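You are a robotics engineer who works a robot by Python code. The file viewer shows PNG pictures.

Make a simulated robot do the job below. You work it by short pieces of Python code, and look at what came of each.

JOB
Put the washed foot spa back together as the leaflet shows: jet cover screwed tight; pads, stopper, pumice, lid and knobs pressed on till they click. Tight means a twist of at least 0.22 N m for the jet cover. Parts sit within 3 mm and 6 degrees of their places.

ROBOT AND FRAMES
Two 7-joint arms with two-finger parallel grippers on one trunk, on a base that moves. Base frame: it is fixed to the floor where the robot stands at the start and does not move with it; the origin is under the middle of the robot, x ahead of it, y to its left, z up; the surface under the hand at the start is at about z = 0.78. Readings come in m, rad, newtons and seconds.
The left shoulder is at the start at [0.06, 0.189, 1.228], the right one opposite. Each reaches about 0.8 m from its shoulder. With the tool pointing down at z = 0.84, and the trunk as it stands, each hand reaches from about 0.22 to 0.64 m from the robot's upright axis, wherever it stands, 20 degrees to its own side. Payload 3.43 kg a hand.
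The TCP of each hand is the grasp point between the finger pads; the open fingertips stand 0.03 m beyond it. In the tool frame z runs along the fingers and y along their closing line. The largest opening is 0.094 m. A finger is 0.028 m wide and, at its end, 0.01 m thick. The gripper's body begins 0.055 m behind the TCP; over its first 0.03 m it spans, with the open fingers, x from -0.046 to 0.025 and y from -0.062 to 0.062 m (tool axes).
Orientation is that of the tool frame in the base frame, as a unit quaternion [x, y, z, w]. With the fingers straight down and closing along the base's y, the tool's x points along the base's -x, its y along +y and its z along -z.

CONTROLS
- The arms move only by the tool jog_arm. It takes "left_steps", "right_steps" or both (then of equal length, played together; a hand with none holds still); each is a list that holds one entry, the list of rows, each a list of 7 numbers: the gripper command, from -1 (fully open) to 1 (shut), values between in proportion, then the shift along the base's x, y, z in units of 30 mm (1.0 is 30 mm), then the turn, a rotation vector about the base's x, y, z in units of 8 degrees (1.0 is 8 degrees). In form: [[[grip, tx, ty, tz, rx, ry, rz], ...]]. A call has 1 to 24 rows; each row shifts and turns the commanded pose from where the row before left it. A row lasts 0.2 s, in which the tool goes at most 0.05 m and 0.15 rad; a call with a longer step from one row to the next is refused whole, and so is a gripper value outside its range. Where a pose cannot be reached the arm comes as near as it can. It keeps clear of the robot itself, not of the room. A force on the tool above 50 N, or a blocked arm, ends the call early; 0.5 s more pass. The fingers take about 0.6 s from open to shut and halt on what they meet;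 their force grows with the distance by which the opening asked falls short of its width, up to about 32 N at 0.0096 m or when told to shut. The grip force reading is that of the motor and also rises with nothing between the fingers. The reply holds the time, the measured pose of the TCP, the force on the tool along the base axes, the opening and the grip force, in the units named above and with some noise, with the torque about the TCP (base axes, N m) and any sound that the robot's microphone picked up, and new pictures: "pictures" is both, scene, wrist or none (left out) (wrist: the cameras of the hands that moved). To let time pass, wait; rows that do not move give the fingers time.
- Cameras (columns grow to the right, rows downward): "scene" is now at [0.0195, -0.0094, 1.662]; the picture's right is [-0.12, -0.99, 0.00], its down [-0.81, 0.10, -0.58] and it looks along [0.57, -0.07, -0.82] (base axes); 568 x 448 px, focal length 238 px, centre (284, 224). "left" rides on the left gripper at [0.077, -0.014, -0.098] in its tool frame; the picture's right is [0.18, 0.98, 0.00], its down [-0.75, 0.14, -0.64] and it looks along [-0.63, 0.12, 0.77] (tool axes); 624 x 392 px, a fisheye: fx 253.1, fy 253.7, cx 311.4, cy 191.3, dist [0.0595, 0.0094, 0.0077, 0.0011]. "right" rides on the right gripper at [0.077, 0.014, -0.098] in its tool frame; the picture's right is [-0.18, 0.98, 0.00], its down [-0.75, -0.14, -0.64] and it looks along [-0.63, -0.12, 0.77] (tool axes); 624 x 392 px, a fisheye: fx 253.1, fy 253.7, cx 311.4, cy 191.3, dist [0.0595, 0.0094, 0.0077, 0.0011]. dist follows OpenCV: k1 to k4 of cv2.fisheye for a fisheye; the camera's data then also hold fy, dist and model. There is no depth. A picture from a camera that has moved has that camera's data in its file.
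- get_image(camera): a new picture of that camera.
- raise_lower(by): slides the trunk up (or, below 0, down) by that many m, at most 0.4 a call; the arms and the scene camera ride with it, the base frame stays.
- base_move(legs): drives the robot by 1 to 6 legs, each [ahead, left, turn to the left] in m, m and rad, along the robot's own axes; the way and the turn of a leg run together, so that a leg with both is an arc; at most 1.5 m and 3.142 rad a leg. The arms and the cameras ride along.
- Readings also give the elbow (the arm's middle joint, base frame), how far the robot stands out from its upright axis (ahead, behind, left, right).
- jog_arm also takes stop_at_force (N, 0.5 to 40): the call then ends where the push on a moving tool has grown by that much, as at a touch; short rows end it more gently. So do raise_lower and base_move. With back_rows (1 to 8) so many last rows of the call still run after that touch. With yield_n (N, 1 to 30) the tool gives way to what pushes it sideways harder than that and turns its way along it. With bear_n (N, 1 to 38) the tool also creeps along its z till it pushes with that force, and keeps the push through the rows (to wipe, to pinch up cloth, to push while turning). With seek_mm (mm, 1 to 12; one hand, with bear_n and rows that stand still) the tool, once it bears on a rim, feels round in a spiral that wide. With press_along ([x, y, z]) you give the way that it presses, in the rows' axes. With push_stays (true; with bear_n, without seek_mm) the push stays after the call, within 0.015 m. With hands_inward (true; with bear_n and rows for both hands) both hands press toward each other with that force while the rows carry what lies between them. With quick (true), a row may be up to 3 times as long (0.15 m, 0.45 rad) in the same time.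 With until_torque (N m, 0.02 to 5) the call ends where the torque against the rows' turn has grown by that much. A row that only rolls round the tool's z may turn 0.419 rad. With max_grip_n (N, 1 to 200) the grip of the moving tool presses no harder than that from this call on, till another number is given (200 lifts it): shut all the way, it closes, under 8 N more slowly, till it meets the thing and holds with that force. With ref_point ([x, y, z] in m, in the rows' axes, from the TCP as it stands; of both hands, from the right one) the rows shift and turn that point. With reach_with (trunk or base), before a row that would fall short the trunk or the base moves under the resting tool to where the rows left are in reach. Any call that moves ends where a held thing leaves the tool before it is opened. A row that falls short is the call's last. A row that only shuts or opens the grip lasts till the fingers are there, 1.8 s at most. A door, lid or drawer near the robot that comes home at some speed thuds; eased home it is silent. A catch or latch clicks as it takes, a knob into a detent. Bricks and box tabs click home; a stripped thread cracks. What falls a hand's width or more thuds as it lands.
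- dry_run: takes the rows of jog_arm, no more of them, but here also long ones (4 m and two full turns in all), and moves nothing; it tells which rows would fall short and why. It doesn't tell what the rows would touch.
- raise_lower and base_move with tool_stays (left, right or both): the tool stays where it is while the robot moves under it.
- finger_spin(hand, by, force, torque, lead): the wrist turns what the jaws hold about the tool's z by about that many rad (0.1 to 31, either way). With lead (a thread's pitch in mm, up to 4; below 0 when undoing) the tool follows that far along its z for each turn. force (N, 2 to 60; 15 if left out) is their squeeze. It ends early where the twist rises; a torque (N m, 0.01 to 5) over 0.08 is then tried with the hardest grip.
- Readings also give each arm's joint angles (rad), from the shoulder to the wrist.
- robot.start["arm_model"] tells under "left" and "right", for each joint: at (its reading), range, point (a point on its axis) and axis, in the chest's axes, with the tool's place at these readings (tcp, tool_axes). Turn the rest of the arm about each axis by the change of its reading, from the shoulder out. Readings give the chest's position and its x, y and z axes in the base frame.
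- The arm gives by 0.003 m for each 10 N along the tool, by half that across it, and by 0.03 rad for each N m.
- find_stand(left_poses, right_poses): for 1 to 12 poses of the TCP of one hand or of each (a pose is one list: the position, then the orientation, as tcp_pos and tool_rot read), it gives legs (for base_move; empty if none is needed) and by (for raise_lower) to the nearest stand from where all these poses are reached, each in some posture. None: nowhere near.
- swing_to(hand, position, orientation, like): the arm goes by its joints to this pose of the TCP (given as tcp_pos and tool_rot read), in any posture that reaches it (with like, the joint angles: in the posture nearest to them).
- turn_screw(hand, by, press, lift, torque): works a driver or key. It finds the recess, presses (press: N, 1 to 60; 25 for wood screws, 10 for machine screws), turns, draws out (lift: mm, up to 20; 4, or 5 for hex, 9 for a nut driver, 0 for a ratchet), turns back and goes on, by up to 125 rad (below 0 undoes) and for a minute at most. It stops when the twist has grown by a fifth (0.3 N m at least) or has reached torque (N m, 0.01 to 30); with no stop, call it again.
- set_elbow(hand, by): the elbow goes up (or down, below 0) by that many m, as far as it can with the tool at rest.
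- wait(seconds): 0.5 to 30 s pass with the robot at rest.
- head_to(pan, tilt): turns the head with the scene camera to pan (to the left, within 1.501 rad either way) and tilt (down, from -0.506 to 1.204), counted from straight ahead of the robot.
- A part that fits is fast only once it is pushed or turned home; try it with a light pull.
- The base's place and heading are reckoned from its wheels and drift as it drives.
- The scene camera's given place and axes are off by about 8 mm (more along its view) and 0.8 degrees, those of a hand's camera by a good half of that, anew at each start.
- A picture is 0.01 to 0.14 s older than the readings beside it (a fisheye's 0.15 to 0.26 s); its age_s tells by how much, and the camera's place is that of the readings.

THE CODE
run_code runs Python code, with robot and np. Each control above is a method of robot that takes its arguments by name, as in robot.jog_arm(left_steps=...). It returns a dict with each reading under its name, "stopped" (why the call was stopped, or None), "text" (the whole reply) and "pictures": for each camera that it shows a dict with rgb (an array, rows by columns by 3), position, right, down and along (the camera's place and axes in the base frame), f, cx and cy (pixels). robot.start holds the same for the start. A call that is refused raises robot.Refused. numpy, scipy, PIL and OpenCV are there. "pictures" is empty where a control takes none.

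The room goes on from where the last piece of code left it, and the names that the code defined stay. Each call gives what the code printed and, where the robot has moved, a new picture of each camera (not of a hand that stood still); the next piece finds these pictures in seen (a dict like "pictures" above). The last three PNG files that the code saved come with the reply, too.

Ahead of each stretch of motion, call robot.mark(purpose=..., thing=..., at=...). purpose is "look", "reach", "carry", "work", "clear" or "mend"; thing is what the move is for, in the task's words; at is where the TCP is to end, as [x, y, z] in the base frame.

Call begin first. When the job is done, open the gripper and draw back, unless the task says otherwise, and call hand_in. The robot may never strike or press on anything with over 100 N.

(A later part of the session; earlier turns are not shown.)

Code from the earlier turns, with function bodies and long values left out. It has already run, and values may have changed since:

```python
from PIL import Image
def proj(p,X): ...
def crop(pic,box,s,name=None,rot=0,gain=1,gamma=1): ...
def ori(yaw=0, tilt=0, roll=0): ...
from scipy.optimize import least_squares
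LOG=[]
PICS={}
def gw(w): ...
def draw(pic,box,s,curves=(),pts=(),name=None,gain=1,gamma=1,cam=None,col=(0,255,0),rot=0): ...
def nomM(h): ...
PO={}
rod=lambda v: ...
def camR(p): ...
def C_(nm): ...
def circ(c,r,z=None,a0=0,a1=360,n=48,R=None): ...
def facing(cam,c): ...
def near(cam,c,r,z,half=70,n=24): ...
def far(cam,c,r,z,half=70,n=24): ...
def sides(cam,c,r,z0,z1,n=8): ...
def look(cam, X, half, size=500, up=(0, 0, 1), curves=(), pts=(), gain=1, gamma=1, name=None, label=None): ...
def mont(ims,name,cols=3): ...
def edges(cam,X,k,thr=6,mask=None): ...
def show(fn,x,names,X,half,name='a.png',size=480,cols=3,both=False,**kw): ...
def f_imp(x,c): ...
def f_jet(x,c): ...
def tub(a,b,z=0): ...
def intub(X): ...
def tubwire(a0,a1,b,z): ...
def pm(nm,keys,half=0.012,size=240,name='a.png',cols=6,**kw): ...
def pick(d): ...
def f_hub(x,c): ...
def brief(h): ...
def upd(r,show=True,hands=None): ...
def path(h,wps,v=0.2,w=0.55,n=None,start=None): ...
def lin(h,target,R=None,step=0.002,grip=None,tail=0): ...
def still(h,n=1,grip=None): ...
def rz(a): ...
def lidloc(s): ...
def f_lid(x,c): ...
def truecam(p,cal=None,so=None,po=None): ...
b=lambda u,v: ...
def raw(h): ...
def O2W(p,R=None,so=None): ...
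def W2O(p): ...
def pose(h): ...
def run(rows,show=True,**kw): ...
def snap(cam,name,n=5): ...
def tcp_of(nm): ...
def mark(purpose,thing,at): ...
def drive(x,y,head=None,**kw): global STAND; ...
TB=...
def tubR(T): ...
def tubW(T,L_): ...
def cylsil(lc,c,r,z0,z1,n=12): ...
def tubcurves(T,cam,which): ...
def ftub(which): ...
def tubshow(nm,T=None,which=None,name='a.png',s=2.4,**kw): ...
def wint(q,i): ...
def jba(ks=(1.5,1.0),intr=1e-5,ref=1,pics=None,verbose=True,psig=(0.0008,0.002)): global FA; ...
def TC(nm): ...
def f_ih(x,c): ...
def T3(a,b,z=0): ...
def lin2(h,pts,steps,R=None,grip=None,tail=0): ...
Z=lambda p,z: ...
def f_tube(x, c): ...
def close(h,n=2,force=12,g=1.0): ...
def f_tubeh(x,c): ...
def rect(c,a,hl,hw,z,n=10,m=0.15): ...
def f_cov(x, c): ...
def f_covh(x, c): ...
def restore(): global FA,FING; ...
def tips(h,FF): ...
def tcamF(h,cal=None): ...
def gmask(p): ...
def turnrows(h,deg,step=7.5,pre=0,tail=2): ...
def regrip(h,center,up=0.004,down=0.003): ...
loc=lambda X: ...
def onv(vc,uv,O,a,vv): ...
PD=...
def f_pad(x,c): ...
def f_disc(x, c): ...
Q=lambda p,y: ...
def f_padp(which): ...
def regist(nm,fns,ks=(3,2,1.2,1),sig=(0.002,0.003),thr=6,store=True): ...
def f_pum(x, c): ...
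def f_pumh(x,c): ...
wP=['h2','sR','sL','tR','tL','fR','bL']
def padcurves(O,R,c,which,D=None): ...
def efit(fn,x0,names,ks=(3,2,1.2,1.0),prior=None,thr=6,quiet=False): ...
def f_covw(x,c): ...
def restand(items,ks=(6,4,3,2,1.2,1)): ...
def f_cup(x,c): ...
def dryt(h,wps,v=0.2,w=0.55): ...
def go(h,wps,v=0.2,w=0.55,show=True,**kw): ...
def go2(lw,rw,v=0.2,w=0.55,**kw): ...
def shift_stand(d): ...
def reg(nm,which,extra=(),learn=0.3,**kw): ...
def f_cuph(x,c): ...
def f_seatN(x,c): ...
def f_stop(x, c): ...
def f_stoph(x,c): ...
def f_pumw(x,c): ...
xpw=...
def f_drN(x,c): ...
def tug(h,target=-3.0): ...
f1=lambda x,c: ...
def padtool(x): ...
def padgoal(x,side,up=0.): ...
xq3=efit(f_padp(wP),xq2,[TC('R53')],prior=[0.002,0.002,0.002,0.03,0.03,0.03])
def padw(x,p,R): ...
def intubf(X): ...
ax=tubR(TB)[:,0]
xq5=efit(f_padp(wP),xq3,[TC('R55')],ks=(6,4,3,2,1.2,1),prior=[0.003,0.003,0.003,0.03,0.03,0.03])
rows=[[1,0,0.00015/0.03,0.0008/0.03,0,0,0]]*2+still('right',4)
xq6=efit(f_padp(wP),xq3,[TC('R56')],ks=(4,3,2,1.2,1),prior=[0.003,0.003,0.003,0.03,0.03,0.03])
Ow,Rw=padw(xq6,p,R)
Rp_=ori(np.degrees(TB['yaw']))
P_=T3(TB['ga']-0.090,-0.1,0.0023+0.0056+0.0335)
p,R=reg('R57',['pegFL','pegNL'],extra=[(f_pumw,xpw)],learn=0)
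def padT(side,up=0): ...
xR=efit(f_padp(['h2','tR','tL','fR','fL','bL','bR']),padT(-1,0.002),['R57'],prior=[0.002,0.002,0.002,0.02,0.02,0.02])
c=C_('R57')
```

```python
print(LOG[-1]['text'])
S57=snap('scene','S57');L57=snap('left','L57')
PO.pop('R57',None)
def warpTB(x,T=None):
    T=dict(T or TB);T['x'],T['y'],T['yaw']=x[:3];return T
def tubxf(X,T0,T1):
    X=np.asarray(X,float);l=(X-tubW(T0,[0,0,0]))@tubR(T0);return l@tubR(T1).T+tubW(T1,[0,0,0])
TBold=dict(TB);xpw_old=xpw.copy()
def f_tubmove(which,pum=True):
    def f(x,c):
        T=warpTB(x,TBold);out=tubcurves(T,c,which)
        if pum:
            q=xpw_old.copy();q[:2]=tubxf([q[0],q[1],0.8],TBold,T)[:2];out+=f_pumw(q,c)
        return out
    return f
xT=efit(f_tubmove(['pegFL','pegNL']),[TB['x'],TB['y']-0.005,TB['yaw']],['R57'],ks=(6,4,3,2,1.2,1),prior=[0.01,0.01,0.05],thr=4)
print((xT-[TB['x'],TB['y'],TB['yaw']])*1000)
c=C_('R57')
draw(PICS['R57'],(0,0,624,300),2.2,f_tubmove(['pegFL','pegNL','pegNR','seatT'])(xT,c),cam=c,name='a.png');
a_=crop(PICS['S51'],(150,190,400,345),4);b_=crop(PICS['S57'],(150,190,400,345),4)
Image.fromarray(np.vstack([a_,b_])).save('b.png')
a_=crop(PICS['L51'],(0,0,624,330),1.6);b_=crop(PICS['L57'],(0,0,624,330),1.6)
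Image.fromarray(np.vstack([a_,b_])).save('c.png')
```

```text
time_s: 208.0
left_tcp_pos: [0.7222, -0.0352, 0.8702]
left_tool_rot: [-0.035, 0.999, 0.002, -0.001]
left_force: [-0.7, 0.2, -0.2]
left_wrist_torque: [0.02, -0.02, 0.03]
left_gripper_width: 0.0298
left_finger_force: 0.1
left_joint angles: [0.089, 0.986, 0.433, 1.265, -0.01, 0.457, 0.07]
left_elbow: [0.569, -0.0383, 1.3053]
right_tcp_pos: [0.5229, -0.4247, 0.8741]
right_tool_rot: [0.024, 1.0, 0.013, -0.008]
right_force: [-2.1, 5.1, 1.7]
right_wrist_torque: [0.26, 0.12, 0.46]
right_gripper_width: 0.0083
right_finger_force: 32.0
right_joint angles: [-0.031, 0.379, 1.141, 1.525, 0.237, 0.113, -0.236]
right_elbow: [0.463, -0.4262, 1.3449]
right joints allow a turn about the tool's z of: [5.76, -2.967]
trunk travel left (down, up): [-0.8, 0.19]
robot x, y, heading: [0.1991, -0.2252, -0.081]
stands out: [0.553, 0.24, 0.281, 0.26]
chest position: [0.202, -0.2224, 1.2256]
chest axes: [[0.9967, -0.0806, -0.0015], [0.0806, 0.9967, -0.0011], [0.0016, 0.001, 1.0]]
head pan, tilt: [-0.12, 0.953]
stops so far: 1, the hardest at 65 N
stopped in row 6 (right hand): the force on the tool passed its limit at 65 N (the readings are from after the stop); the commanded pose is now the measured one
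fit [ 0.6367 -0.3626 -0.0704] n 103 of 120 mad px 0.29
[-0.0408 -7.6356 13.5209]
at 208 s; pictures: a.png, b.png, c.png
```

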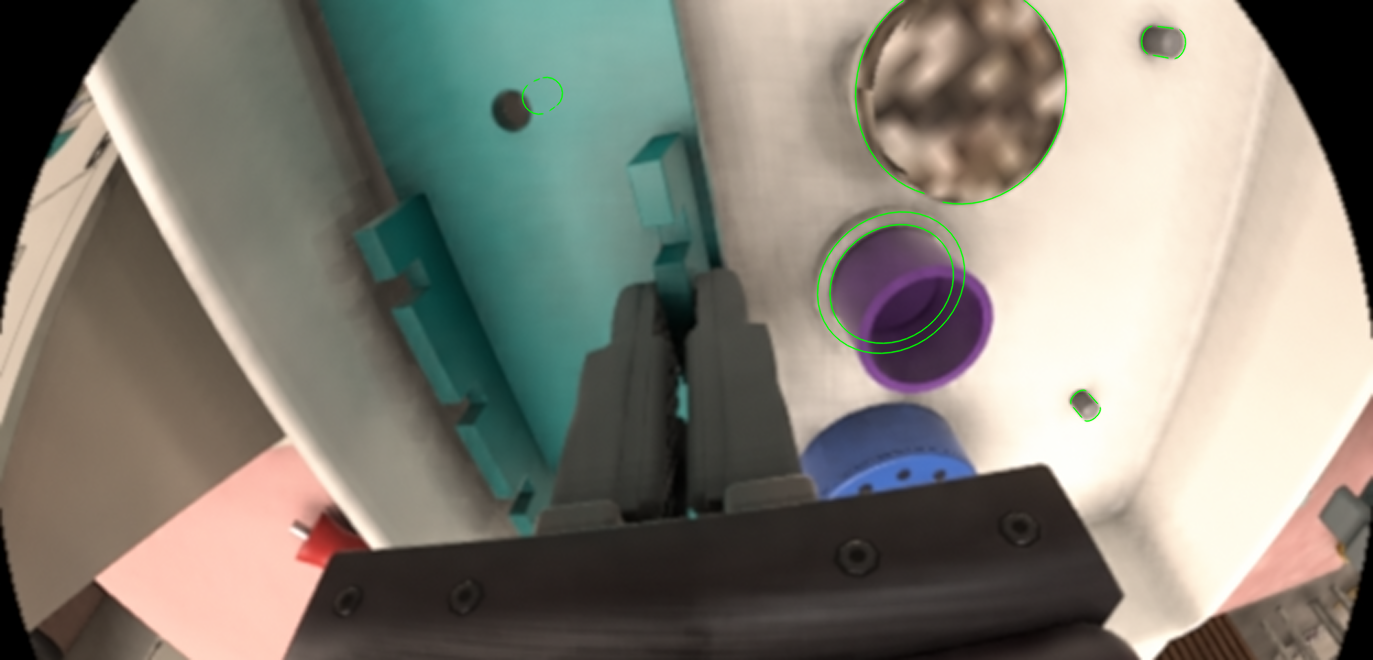

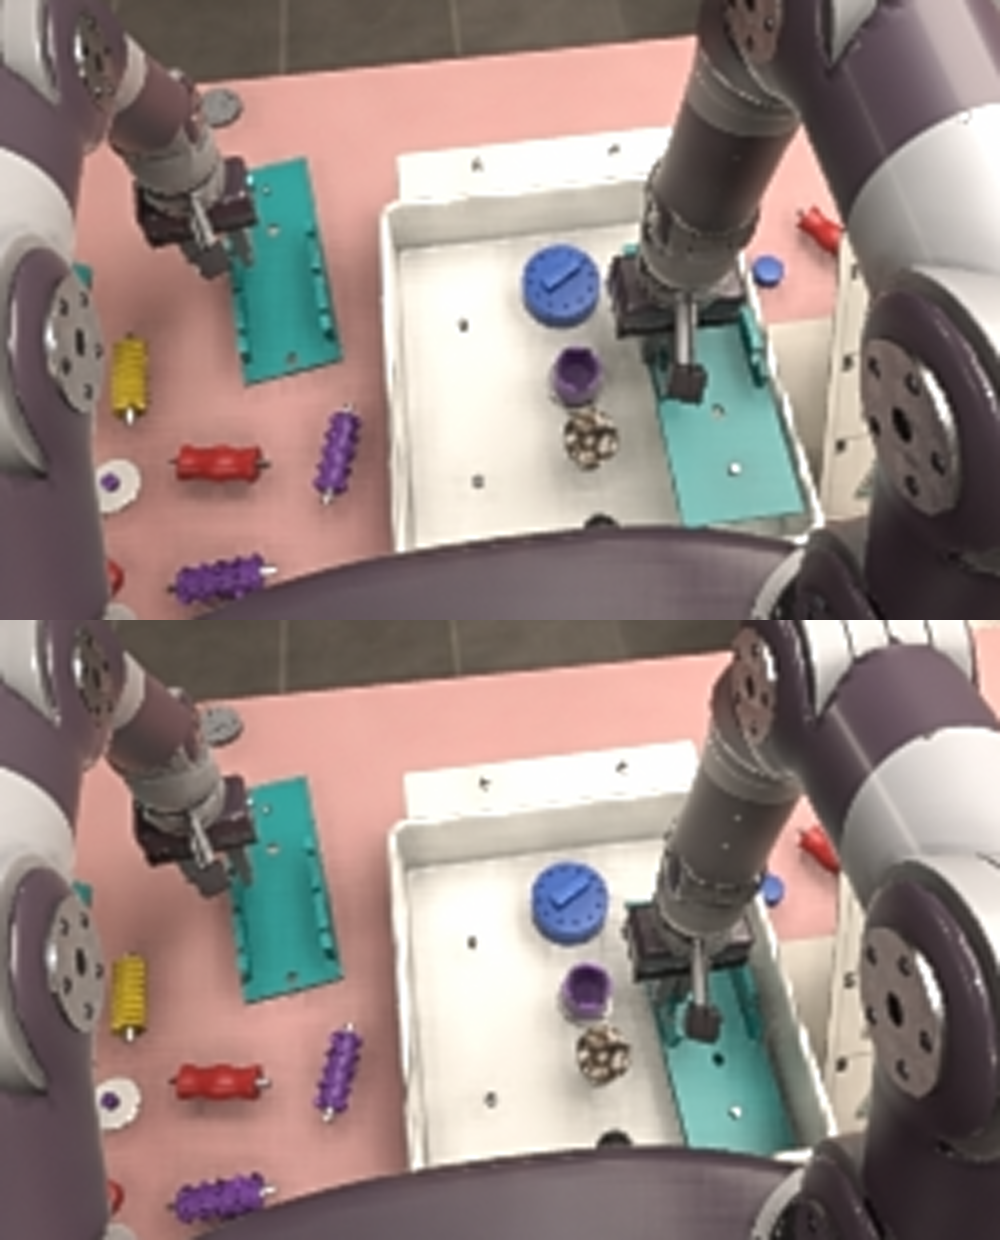

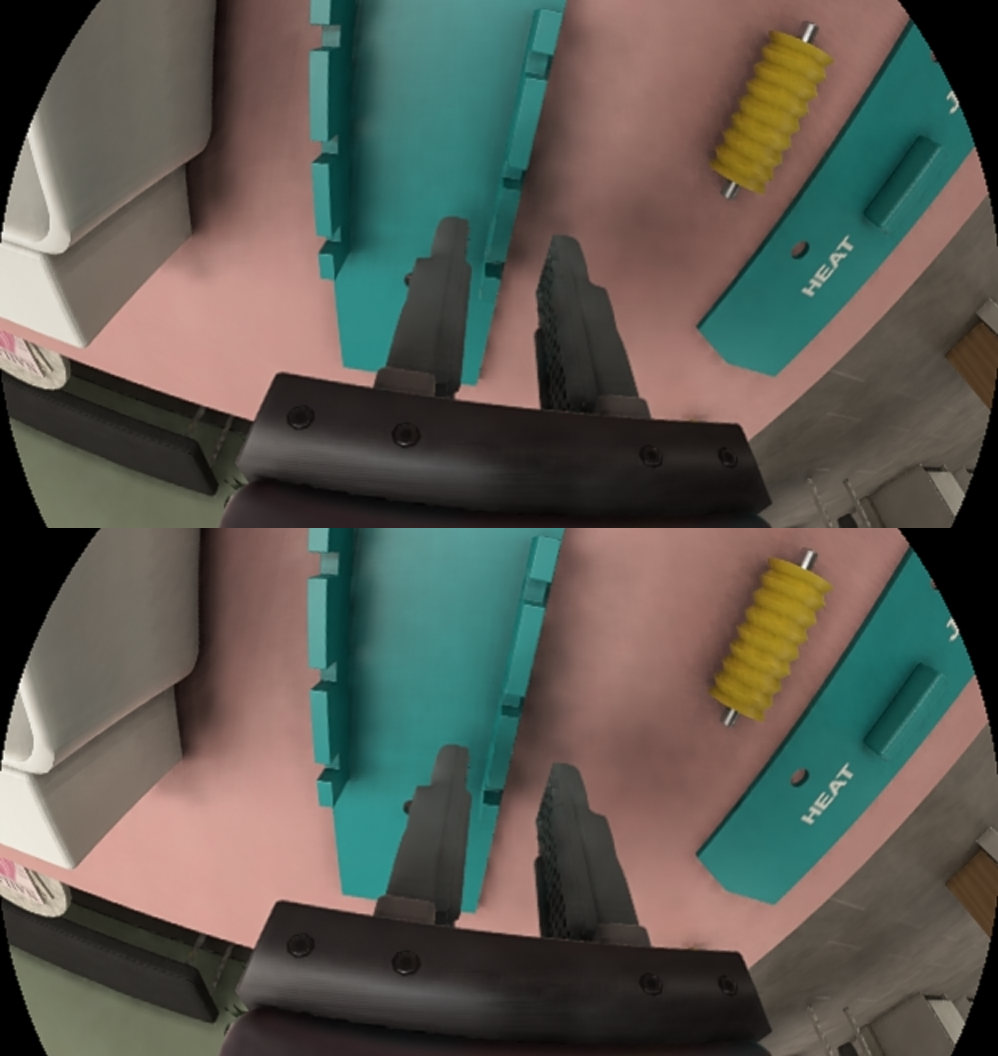

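```python
PO.pop('S51',None)
regist('S51',[(ftub(['pegFL','pegNL','pinL','pinR']),TBold),(f_pumw,xpw_old)],thr=4,sig=(0.002,0.003))
PO['S57']=PO['S51'].copy()
xTs=efit(f_tubmove(['pegFL','pegNL','pinL','pinR']),xT,['S57'],ks=(2,1.2,1),prior=[0.01,0.01,0.05],thr=4)
print((xTs-[TBold['x'],TBold['y'],TBold['yaw']])*1000)
# pad in hand
c=TC('R57')
x0=xq3.copy();x0[2]-=0.016
wA=['h2','sR','sL','tR','tL','fR','bL']
for z_ in(-0.012,-0.016,-0.02):
  for ro in (0,0.08):
    x0=xq3.copy();x0[2]+=z_;x0[4]+=ro
    x_=efit(f_padp(wA),x0,[c],ks=(8,6,4,3,2,1.2,1),prior=[0.005,0.005,0.01,0.1,0.1,0.1])
draw(PICS['R57'],(100,0,400,260),4,f_padp(wA)(x_,c),cam=c,name='a.png');
a_=crop(PICS['S51'],(320,210,500,345),5);b_=crop(PICS['S57'],(320,210,500,345),5)
Image.fromarray(np.hstack([a_,b_])).save('b.png')
```

```text
fit [ 0.6365 -0.3629 -0.0694] n 150 of 168 mad px 0.21
[-0.2612 -7.9354 14.5146]
fit [ 0.0907 -0.0407 -0.0426 -0.0501 -0.3141 -0.0841] n 56 of 193 mad px 0.23
fit [ 0.0918 -0.0388 -0.0516 -0.0142 -0.1335 -0.0158] n 51 of 193 mad px 0.31
fit [ 0.0911 -0.0431 -0.0541 -0.0547 -0.2731  0.0003] n 55 of 193 mad px 0.21
fit [ 0.0913 -0.0384 -0.0496 -0.0224 -0.0765 -0.0488] n 61 of 193 mad px 0.29
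fit [ 0.0914 -0.0393 -0.0493 -0.0226 -0.1418 -0.0811] n 61 of 193 mad px 0.26
fit [ 0.0914 -0.0402 -0.0523 -0.0297 -0.0931 -0.042 ] n 64 of 193 mad px 0.29
at 208 s; pictures: a.png, b.png
```

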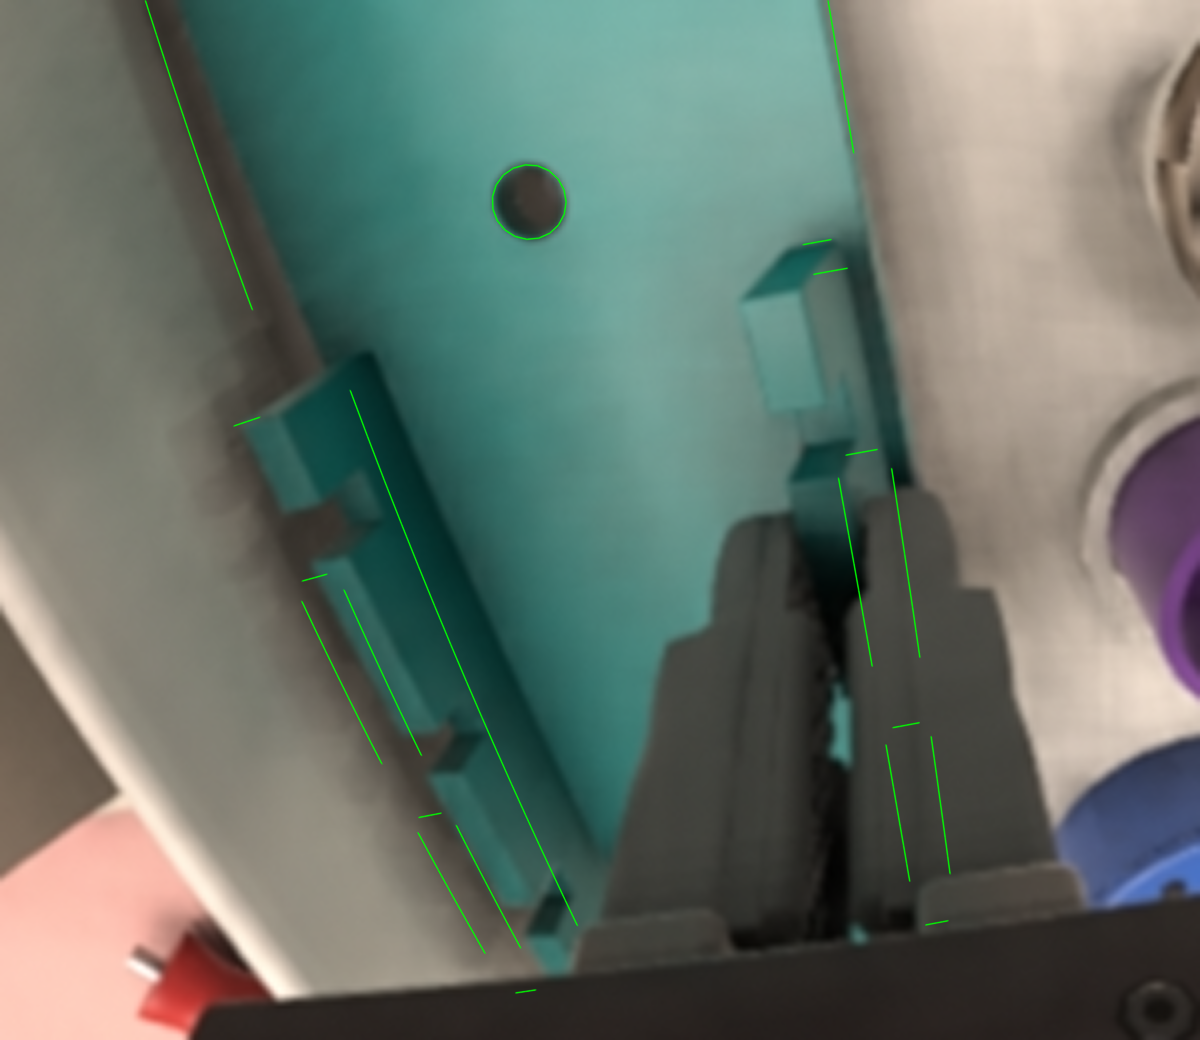

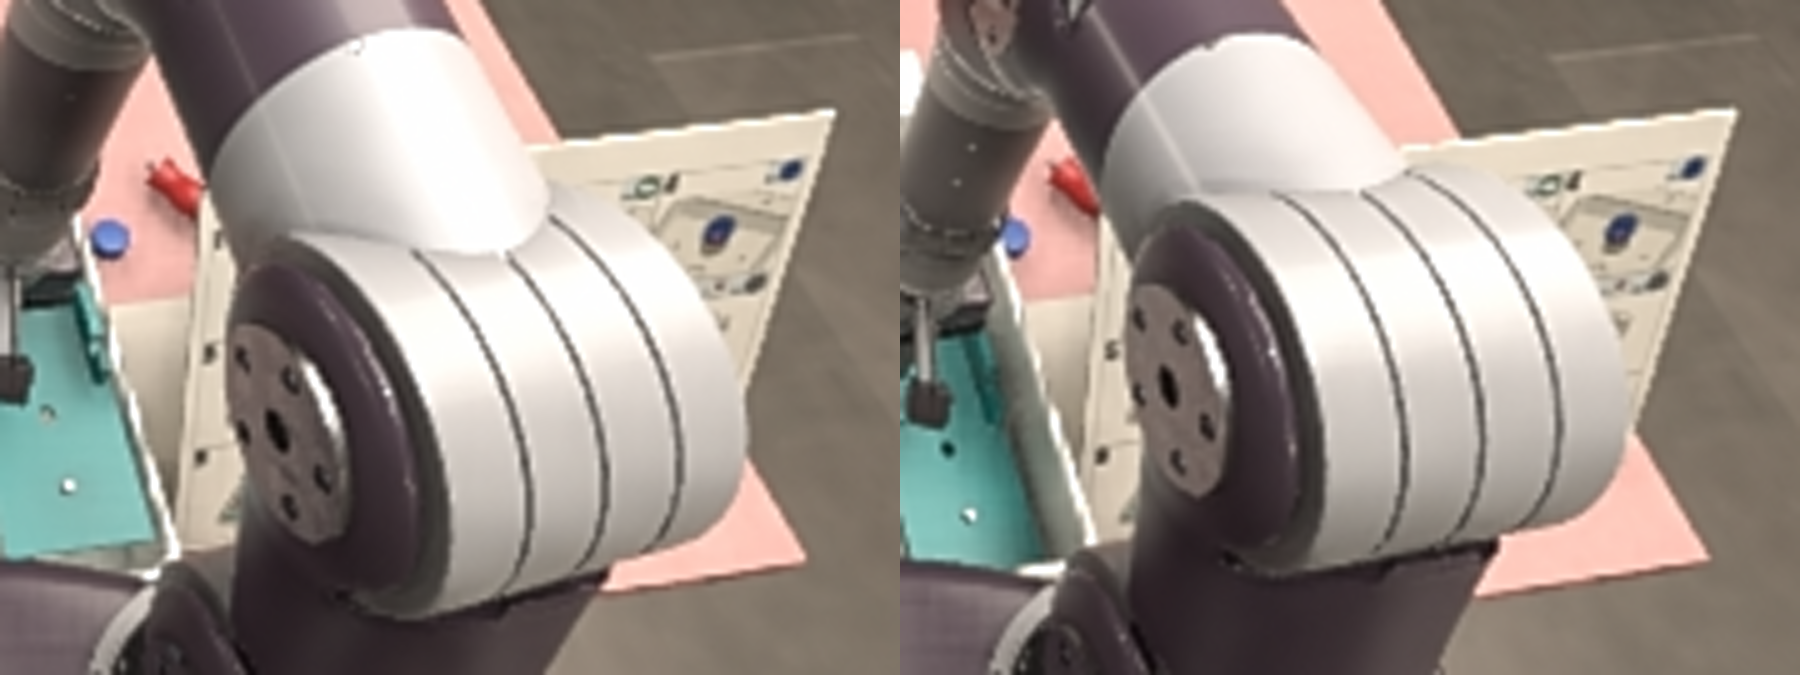

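```python
xT=0.5*(xT+xTs)
TB.update(x=xT[0],y=xT[1],yaw=xT[2]);xpw=xpw_old.copy();xpw[:2]=tubxf([xpw_old[0],xpw_old[1],0.8],TBold,TB)[:2]
D=PD;rb,rh,vi,vo=D['rb'],D['rh'],D['vi'],D['vo'];n3=D['n0']+2*D['nd'];n2=D['n0']+D['nd'];hw_=D['nw']/2
co=[((530,202),(-0.152,0,0)),((743,297),(rb,vi,rh)),((802,288),(rb,vo,rh)),((793,246),(rb,vi,0)),((768,412),(n3-hw_,vi,rh)),((823,405),(n3-hw_,vo,rh)),((791,480),(n3+hw_,vi,rh)),((845,473),(n3+hw_,vo,rh)),
((244,428),(rb,-vo,rh)),((278,416),(rb,-vi,rh)),((370,352),(rb,-vi,0)),((285,510),(n3-hw_,-vo,rh)),((316,503),(n3-hw_,-vi,rh)),((313,566),(n3+hw_,-vo,rh)),((345,555),(n3+hw_,-vi,rh)),((432,772),(n2+hw_,-vo,rh)),((465,766),(n2+hw_,-vi,rh))]
uv=(np.array([a for a,b in co])+0.5)/4-0.5+[100,0];Xl=np.array([b for a,b in co])
c=TC('R57')
s=least_squares(lambda x:(proj(c,Xl@(rz(x[3])@rod([x[4],x[5],0])).T+x[:3])-uv).ravel(),xq3,loss='soft_l1',x_scale=[.001]*3+[.01]*3)
print(s.x,np.abs(s.fun).mean())
xq7=efit(f_padp(wA),s.x,[c],ks=(2,1.2,1),prior=[0.002,0.002,0.003,0.03,0.03,0.03],thr=4)
draw(PICS['R57'],(100,0,400,260),4,f_padp(wA)(xq7,c),cam=c,name='a.png');
p,R=reg('R57',['pegFL','pegNL'],extra=[(f_pumw,xpw)],learn=0)
Ow,Rw=padw(xq7,p,R)
for u,v in [(0,0),(-0.152,0),(0.012,0.047),(0.012,-0.047),(-0.237,0.047),(-0.237,-0.047)]:
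    print(u,v,(intubf(Ow+Rw@[u,v,-PD['th']])*1000).round(1))
c=C_('S57');draw(PICS['S57'],(280,230,380,330),10,padcurves(Ow,Rw,c,['h1','h2','sR','sL','E0','E1','pin']),cam=c,name='b.png');
```

```text
[ 0.0916 -0.0345 -0.0615  0.0125  0.1482  0.0076] 0.6264887315050336
fit [ 0.0919 -0.0352 -0.0606  0.0074  0.1497  0.0022] n 117 of 193 mad px 0.26
R57 n 105 / 120 mad 0.1 tcp [ 0.5187 -0.425   0.8745] po mm,mrad [-0.2 -1.  -0.4  6.3 -0.1 -0.5]
0 0 [ -22.  -101.2   11.6]
-0.152 0 [-173.9 -104.7   14.3]
0.012 0.047 [-10.9 -54.7  19.9]
0.012 -0.047 [  -9.  -147.1    3. ]
-0.237 0.047 [-259.8  -60.5   24.3]
-0.237 -0.047 [-257.9 -152.9    7.4]
at 208 s; pictures: a.png, b.png
```

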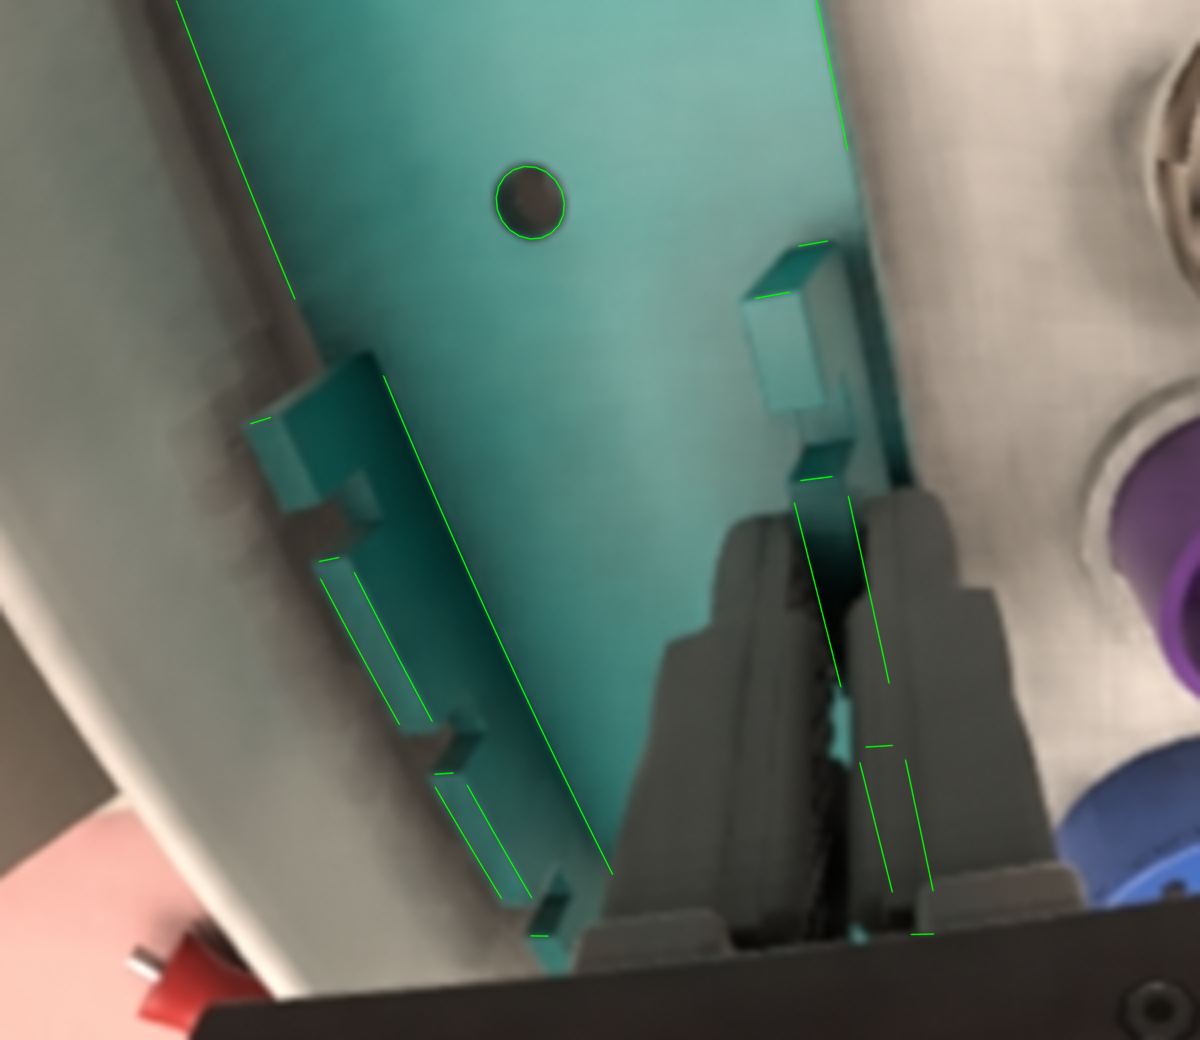

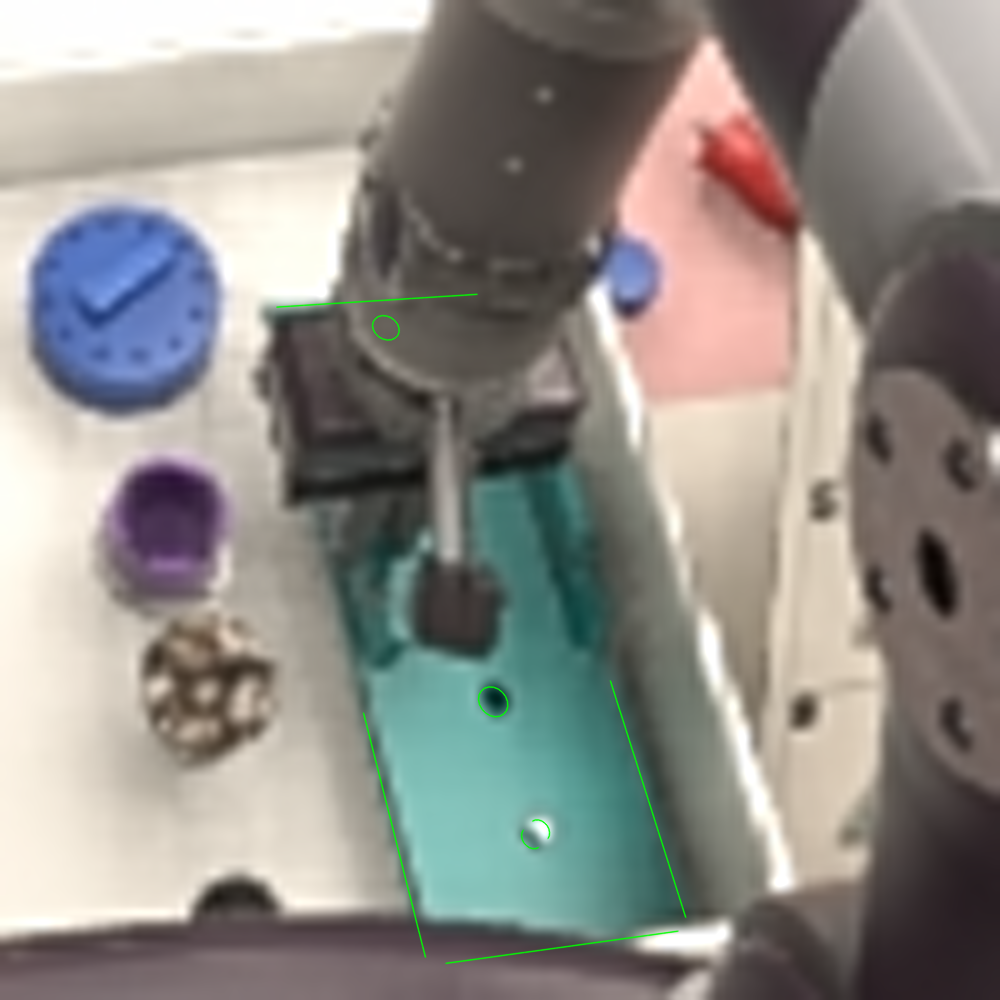

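```python
g_,Rg_=padgoal(xq7,-1,0.0140);print(g_,p,(Rg_*R.inv()).as_rotvec(degrees=True))
mark('mend','right pad',g_)
rows=lin2('right',[g_],[0.0025],R=Rg_,tail=1)
print(robot.dry_run(right_steps=[rows])['text'][:200])
r=run({'right':rows},stop_at_force=12)
R58=snap('right','R58')
p,R=reg('R58',['pegFL','pegNL'],extra=[(f_pumw,xpw)],learn=0,ks=(4,3,2,1.2,1))
xq8=efit(f_padp(wA),xq7,[TC('R58')],ks=(5,4,3,2,1.2,1),prior=[0.002,0.002,0.003,0.03,0.05,0.03],thr=4)
def padrep(x,p,R):
    Ow,Rw=padw(x,p,R)
    print([(intubf(Ow+Rw@[u,v,-PD['th']])*1000).round(1).tolist() for u,v in [(0,0),(-0.152,0),(0.012,0.047),(0.012,-0.047),(-0.237,0.047),(-0.237,-0.047)]]);return Ow,Rw
Ow,Rw=padrep(xq8,p,R)
c=C_('R58')
draw(PICS['R58'],(0,0,624,300),2.2,tubcurves(TB,c,['pegFL','pegNL','pegFR','pegNR'])+padcurves(Ow,Rw,c,wP+['h1','pin']),cam=c,name='a.png');
```

```text
[ 0.5183 -0.41    0.8682] [ 0.5187 -0.425   0.8745] [-10.3968  -0.4097  -1.2452]
every row is in reach
time_s: 210.7 | right_tcp_pos: [0.5225, -0.4076, 0.8679] | right_tool_rot: [0.042, 0.996, -0.079, 0.004] | right_force: [0.7, -0.2, -1.1] | right_wrist_torque: [0.08, -0.05, 0.02] | right_gripper_width: 0.0075 | right_finger_force: 32.5 | right_joint angles: [-0.225, 0.199, 1.484, 1.237, -0.586, 0.288, 0.801] | stops so far: 1, the hardest at 65 N
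R58 n 64 / 120 mad 0.17 tcp [ 0.5185 -0.4102  0.8683] po mm,mrad [ 0.1 -1.5  0.4 -0.3  0.5 -0.1]
fit [ 0.0915 -0.038  -0.0633 -0.0004  0.1522  0.0149] n 58 of 193 mad px 0.2
[[-23.1, -105.0, 13.2], [-175.1, -101.8, 13.3], [-10.1, -58.3, 12.9], [-12.1, -152.3, 13.5], [-259.1, -53.0, 13.0], [-261.1, -147.0, 13.7]]
at 211 s; pictures: scene, right, a.png
```

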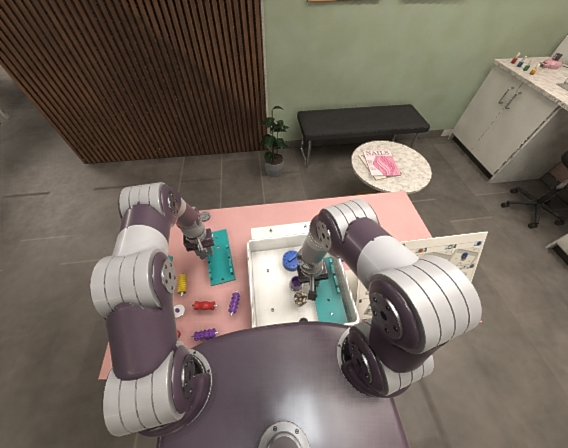

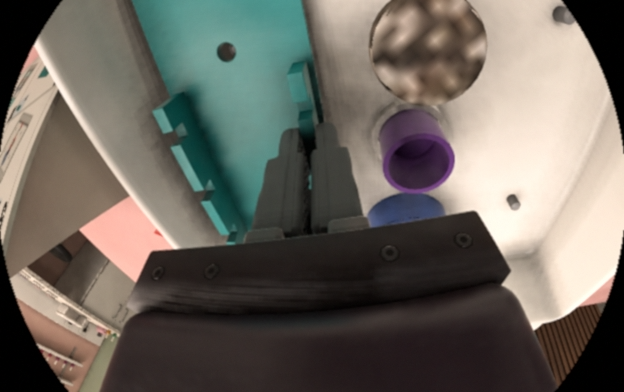

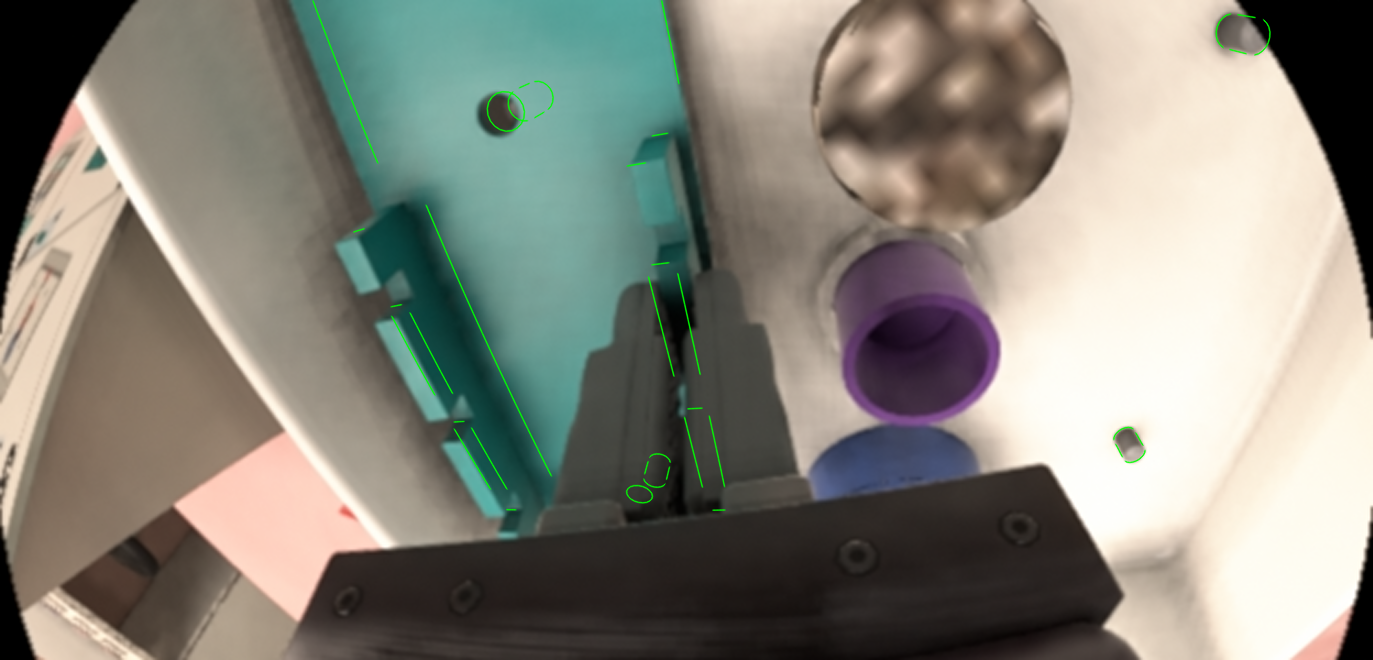

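```python
best=[]
for z_ in(-0.057,-0.06):
  for ro in (0,0.04):
    x0=xq3.copy();x0[2]=z_;x0[4]=ro
    x_=efit(f_padp(wA),x0,[TC('R58')],ks=(5,4,3,2,1.2,1),prior=[0.005,0.005,0.01,0.05,0.05,0.05],thr=4);best.append(x_)
xq8=best[-1]
Ow,Rw=padrep(xq8,p,R)
draw(PICS['R58'],(100,0,400,260),4,tubcurves(TB,c,['pegFL','pegNL','pegFR','pegNR'])+padcurves(Ow,Rw,c,wP+['h1','pin']),cam=c,name='a.png');
```

```text
fit [ 0.0914 -0.0395 -0.056  -0.0055  0.0303 -0.0008] n 109 of 193 mad px 0.2
fit [ 0.0914 -0.0395 -0.0559 -0.0054  0.0308 -0.0011] n 108 of 193 mad px 0.21
fit [ 0.0914 -0.0395 -0.056  -0.0056  0.0299 -0.0006] n 109 of 193 mad px 0.2
fit [ 0.0914 -0.0395 -0.056  -0.0055  0.0303 -0.0006] n 108 of 193 mad px 0.2
[[-23.2, -106.0, 20.7], [-175.2, -102.2, 18.4], [-10.0, -59.7, 14.9], [-12.5, -152.9, 27.0], [-258.9, -53.5, 11.0], [-261.4, -146.7, 23.1]]
at 211 s; pictures: a.png
```

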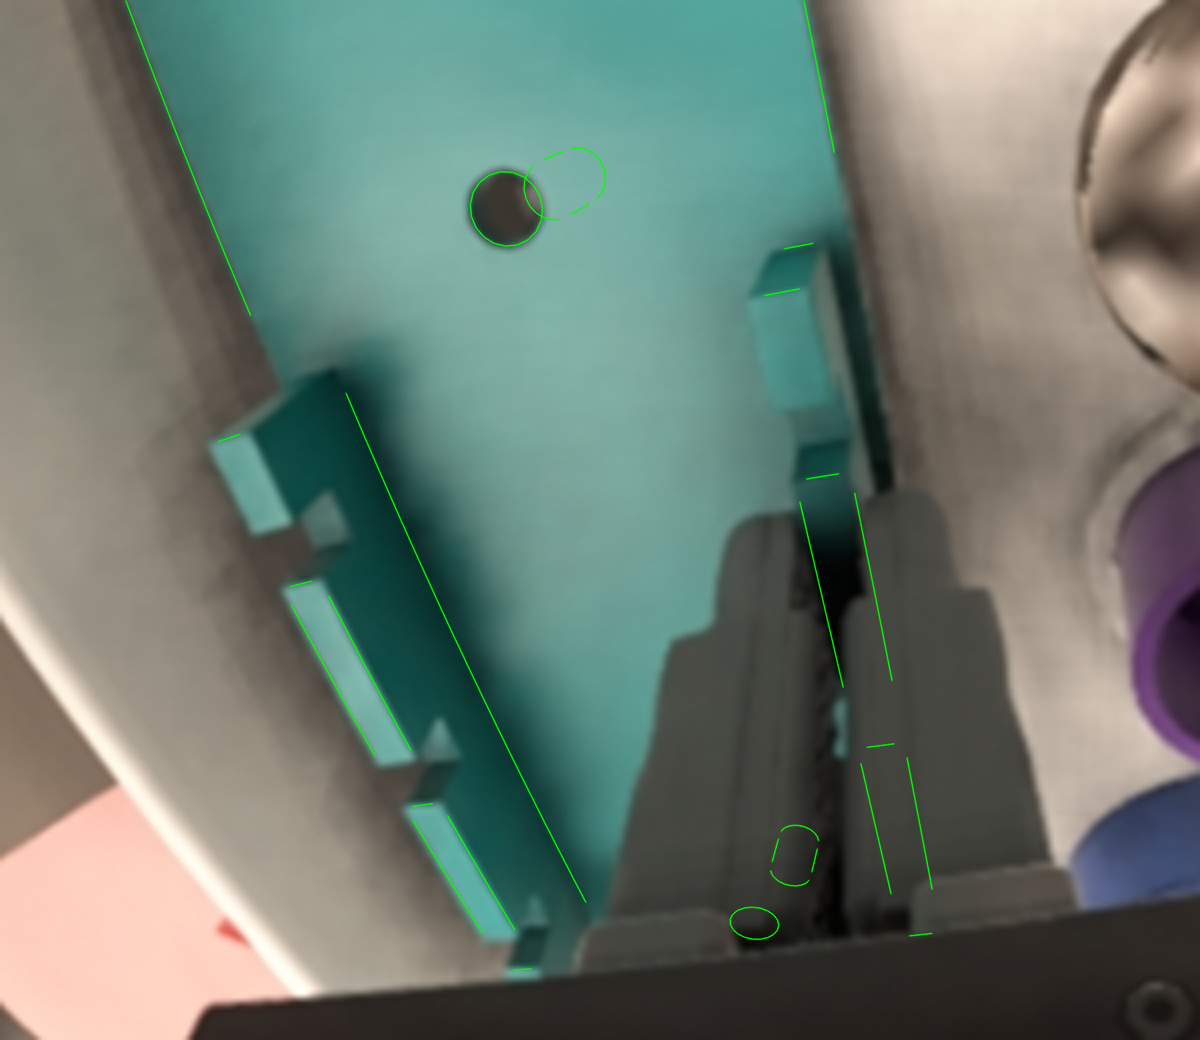

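```python
g_,Rg_=padgoal(xq8,-1,0.0150);print(g_,p,(Rg_*R.inv()).as_rotvec(degrees=True))
rows=lin2('right',[g_],[0.001],R=Rg_,tail=1)
r=run({'right':rows},stop_at_force=10)
R59=snap('right','R59')
p,R=reg('R59',['pegFL','pegNL'],extra=[(f_pumw,xpw)],learn=0.3,ks=(4,3,2,1.2,1))
xq9=efit(f_padp(wA),xq8,[TC('R59')],ks=(3,2,1.2,1),prior=[0.002,0.002,0.003,0.03,0.05,0.03],thr=4)
Ow,Rw=padrep(xq9,p,R)
c=C_('R59')
draw(PICS['R59'],(100,0,400,260),4,tubcurves(TB,c,['pegFL','pegNL','pegFR','pegNR'])+padcurves(Ow,Rw,c,wP+['h1','pin']),cam=c,name='a.png');
```

```text
[ 0.5182 -0.4138  0.8697] [ 0.5185 -0.4102  0.8683] [7.4268 0.2848 1.4847]
time_s: 212.0 | right_tcp_pos: [0.5206, -0.4113, 0.8705] | right_tool_rot: [0.031, 0.999, -0.016, -0.004] | right_force: [0.4, -0.7, -2.3] | right_wrist_torque: [0.05, -0.05, -0.01] | right_gripper_width: 0.0075 | right_finger_force: 32.1 | right_joint angles: [-0.12, 0.353, 1.196, 1.494, -0.291, 0.112, 0.391] | stops so far: 1, the hardest at 65 N
R59 n 108 / 120 mad 0.12 tcp [ 0.5172 -0.4119  0.8697] po mm,mrad [ 0.1  0.2 -0.4 -1.5 -4.6 -2.4]
fit [ 0.0914 -0.0396 -0.0559 -0.005   0.0296 -0.001 ] n 113 of 193 mad px 0.27
[[-24.3, -98.7, 15.2], [-176.3, -98.1, 15.3], [-12.2, -51.7, 15.0], [-12.5, -145.7, 15.4], [-261.2, -50.8, 15.2], [-261.5, -144.8, 15.6]]
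at 212 s; pictures: scene, right, a.png
```

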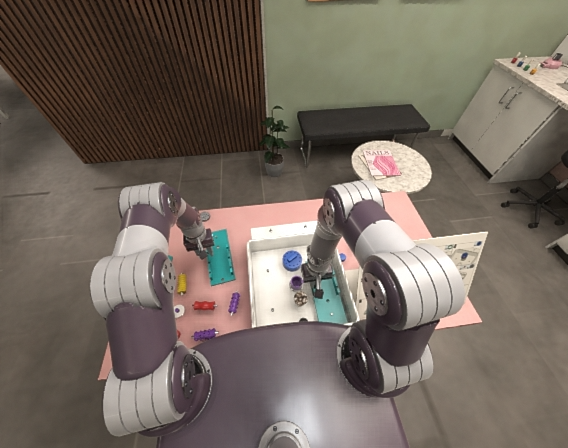

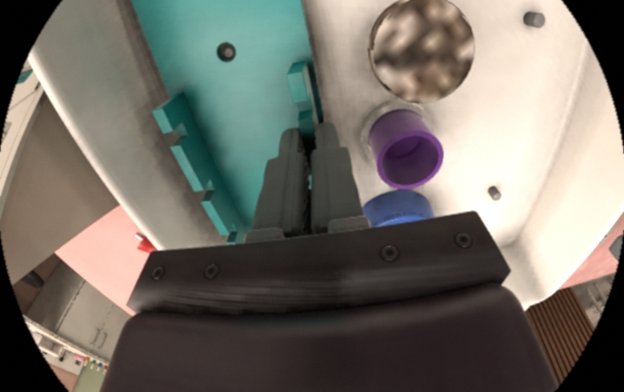

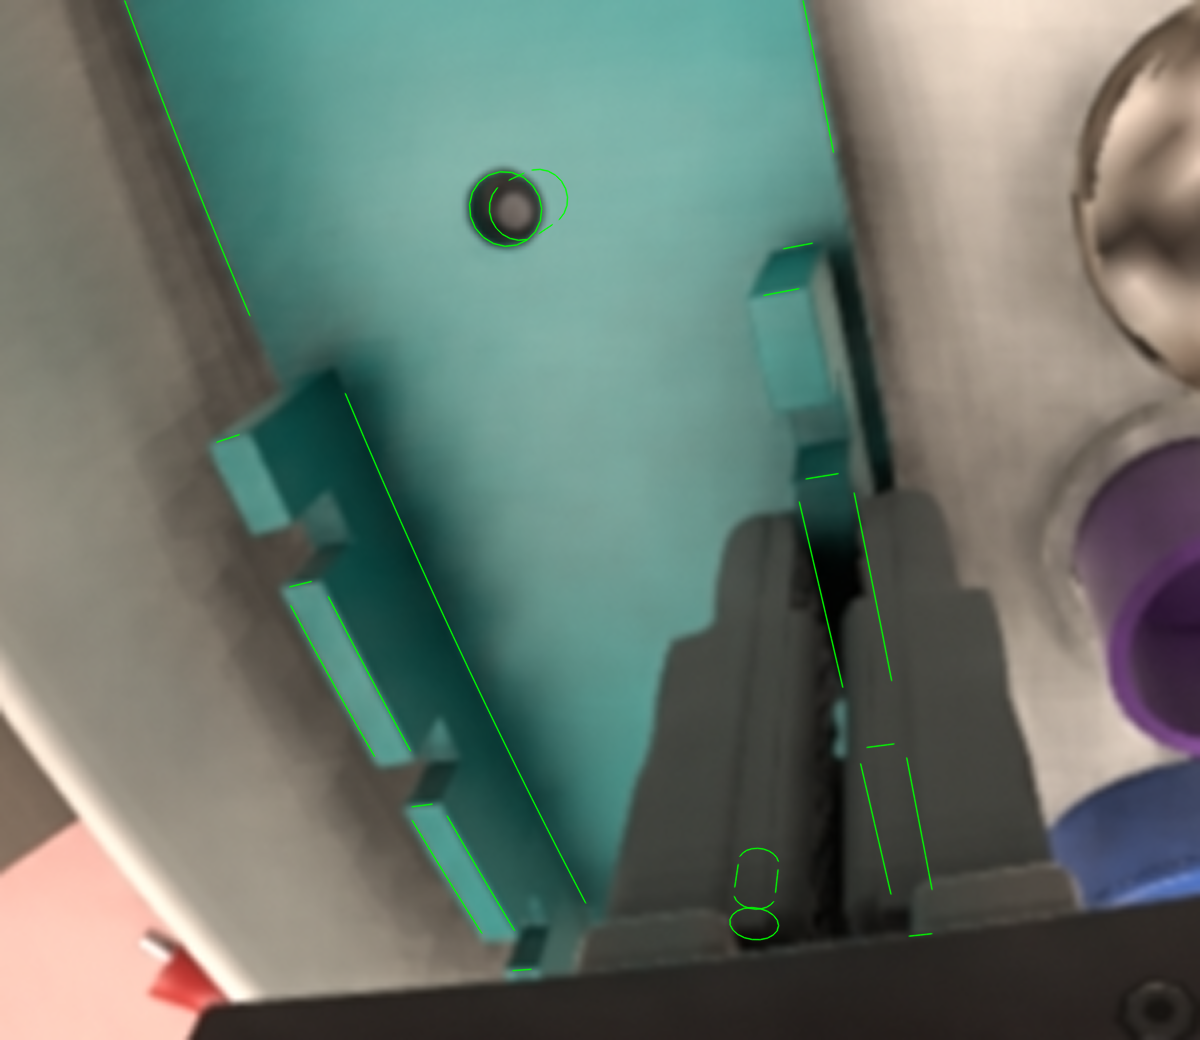

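```python
g_,Rg_=padgoal(xq9,-1,0.0);g_=g_+[0,-0.0004,0]
rows=lin2('right',[g_+[0,0,0.0142],g_+[0,0,0.0010]],[0.001,0.002],R=Rg_,tail=2)
r=run({'right':rows},stop_at_force=4)
R60=snap('right','R60')
p,R=reg('R60',['pegFL','pegNL'],extra=[(f_pumw,xpw)],learn=0.2,ks=(4,3,2,1.2,1))
xq10=efit(f_padp(wA),xq9,[TC('R60')],ks=(4,3,2,1.2,1),prior=[0.002,0.002,0.003,0.03,0.05,0.03],thr=4)
Ow,Rw=padrep(xq10,p,R)
c=C_('R60')
draw(PICS['R60'],(100,0,400,260),4,tubcurves(TB,c,['pegFL','pegNL','pegFR','pegNR'])+padcurves(Ow,Rw,c,wP+['h1','pin']),cam=c,name='a.png');
```

```text
time_s: 213.5 | right_tcp_pos: [0.5214, -0.4139, 0.8687] | right_tool_rot: [0.031, 0.999, -0.016, -0.004] | right_force: [0.2, -0.2, -1.3] | right_wrist_torque: [0.08, -0.03, -0.03] | right_gripper_width: 0.0075 | right_finger_force: 32.3 | right_joint angles: [-0.113, 0.368, 1.185, 1.491, -0.284, 0.108, 0.377] | stops so far: 1, the hardest at 65 N | stopped in row 5 (right hand): the force on the tool changed by as much as was asked; the commanded pose now lies on the row's line, as far along as the tool got
STOPPED stopped in row 5 (right hand): the force on the tool changed by as much as was asked; the commanded pose now lies on the row's line, as far along as the tool got
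R60 n 105 / 120 mad 0.11 tcp [ 0.5183 -0.4142  0.8679] po mm,mrad [ 0.6 -0.6 -0.8  3.4 -0.3 -0.7]
fit [ 0.0913 -0.0395 -0.0557 -0.0049  0.0308  0.0005] n 114 of 193 mad px 0.27
[[-23.3, -100.4, 13.0], [-175.3, -100.1, 13.9], [-11.2, -53.4, 13.0], [-11.5, -147.4, 12.8], [-260.2, -52.9, 14.5], [-260.4, -146.9, 14.3]]
at 213 s; pictures: scene, a.png
```

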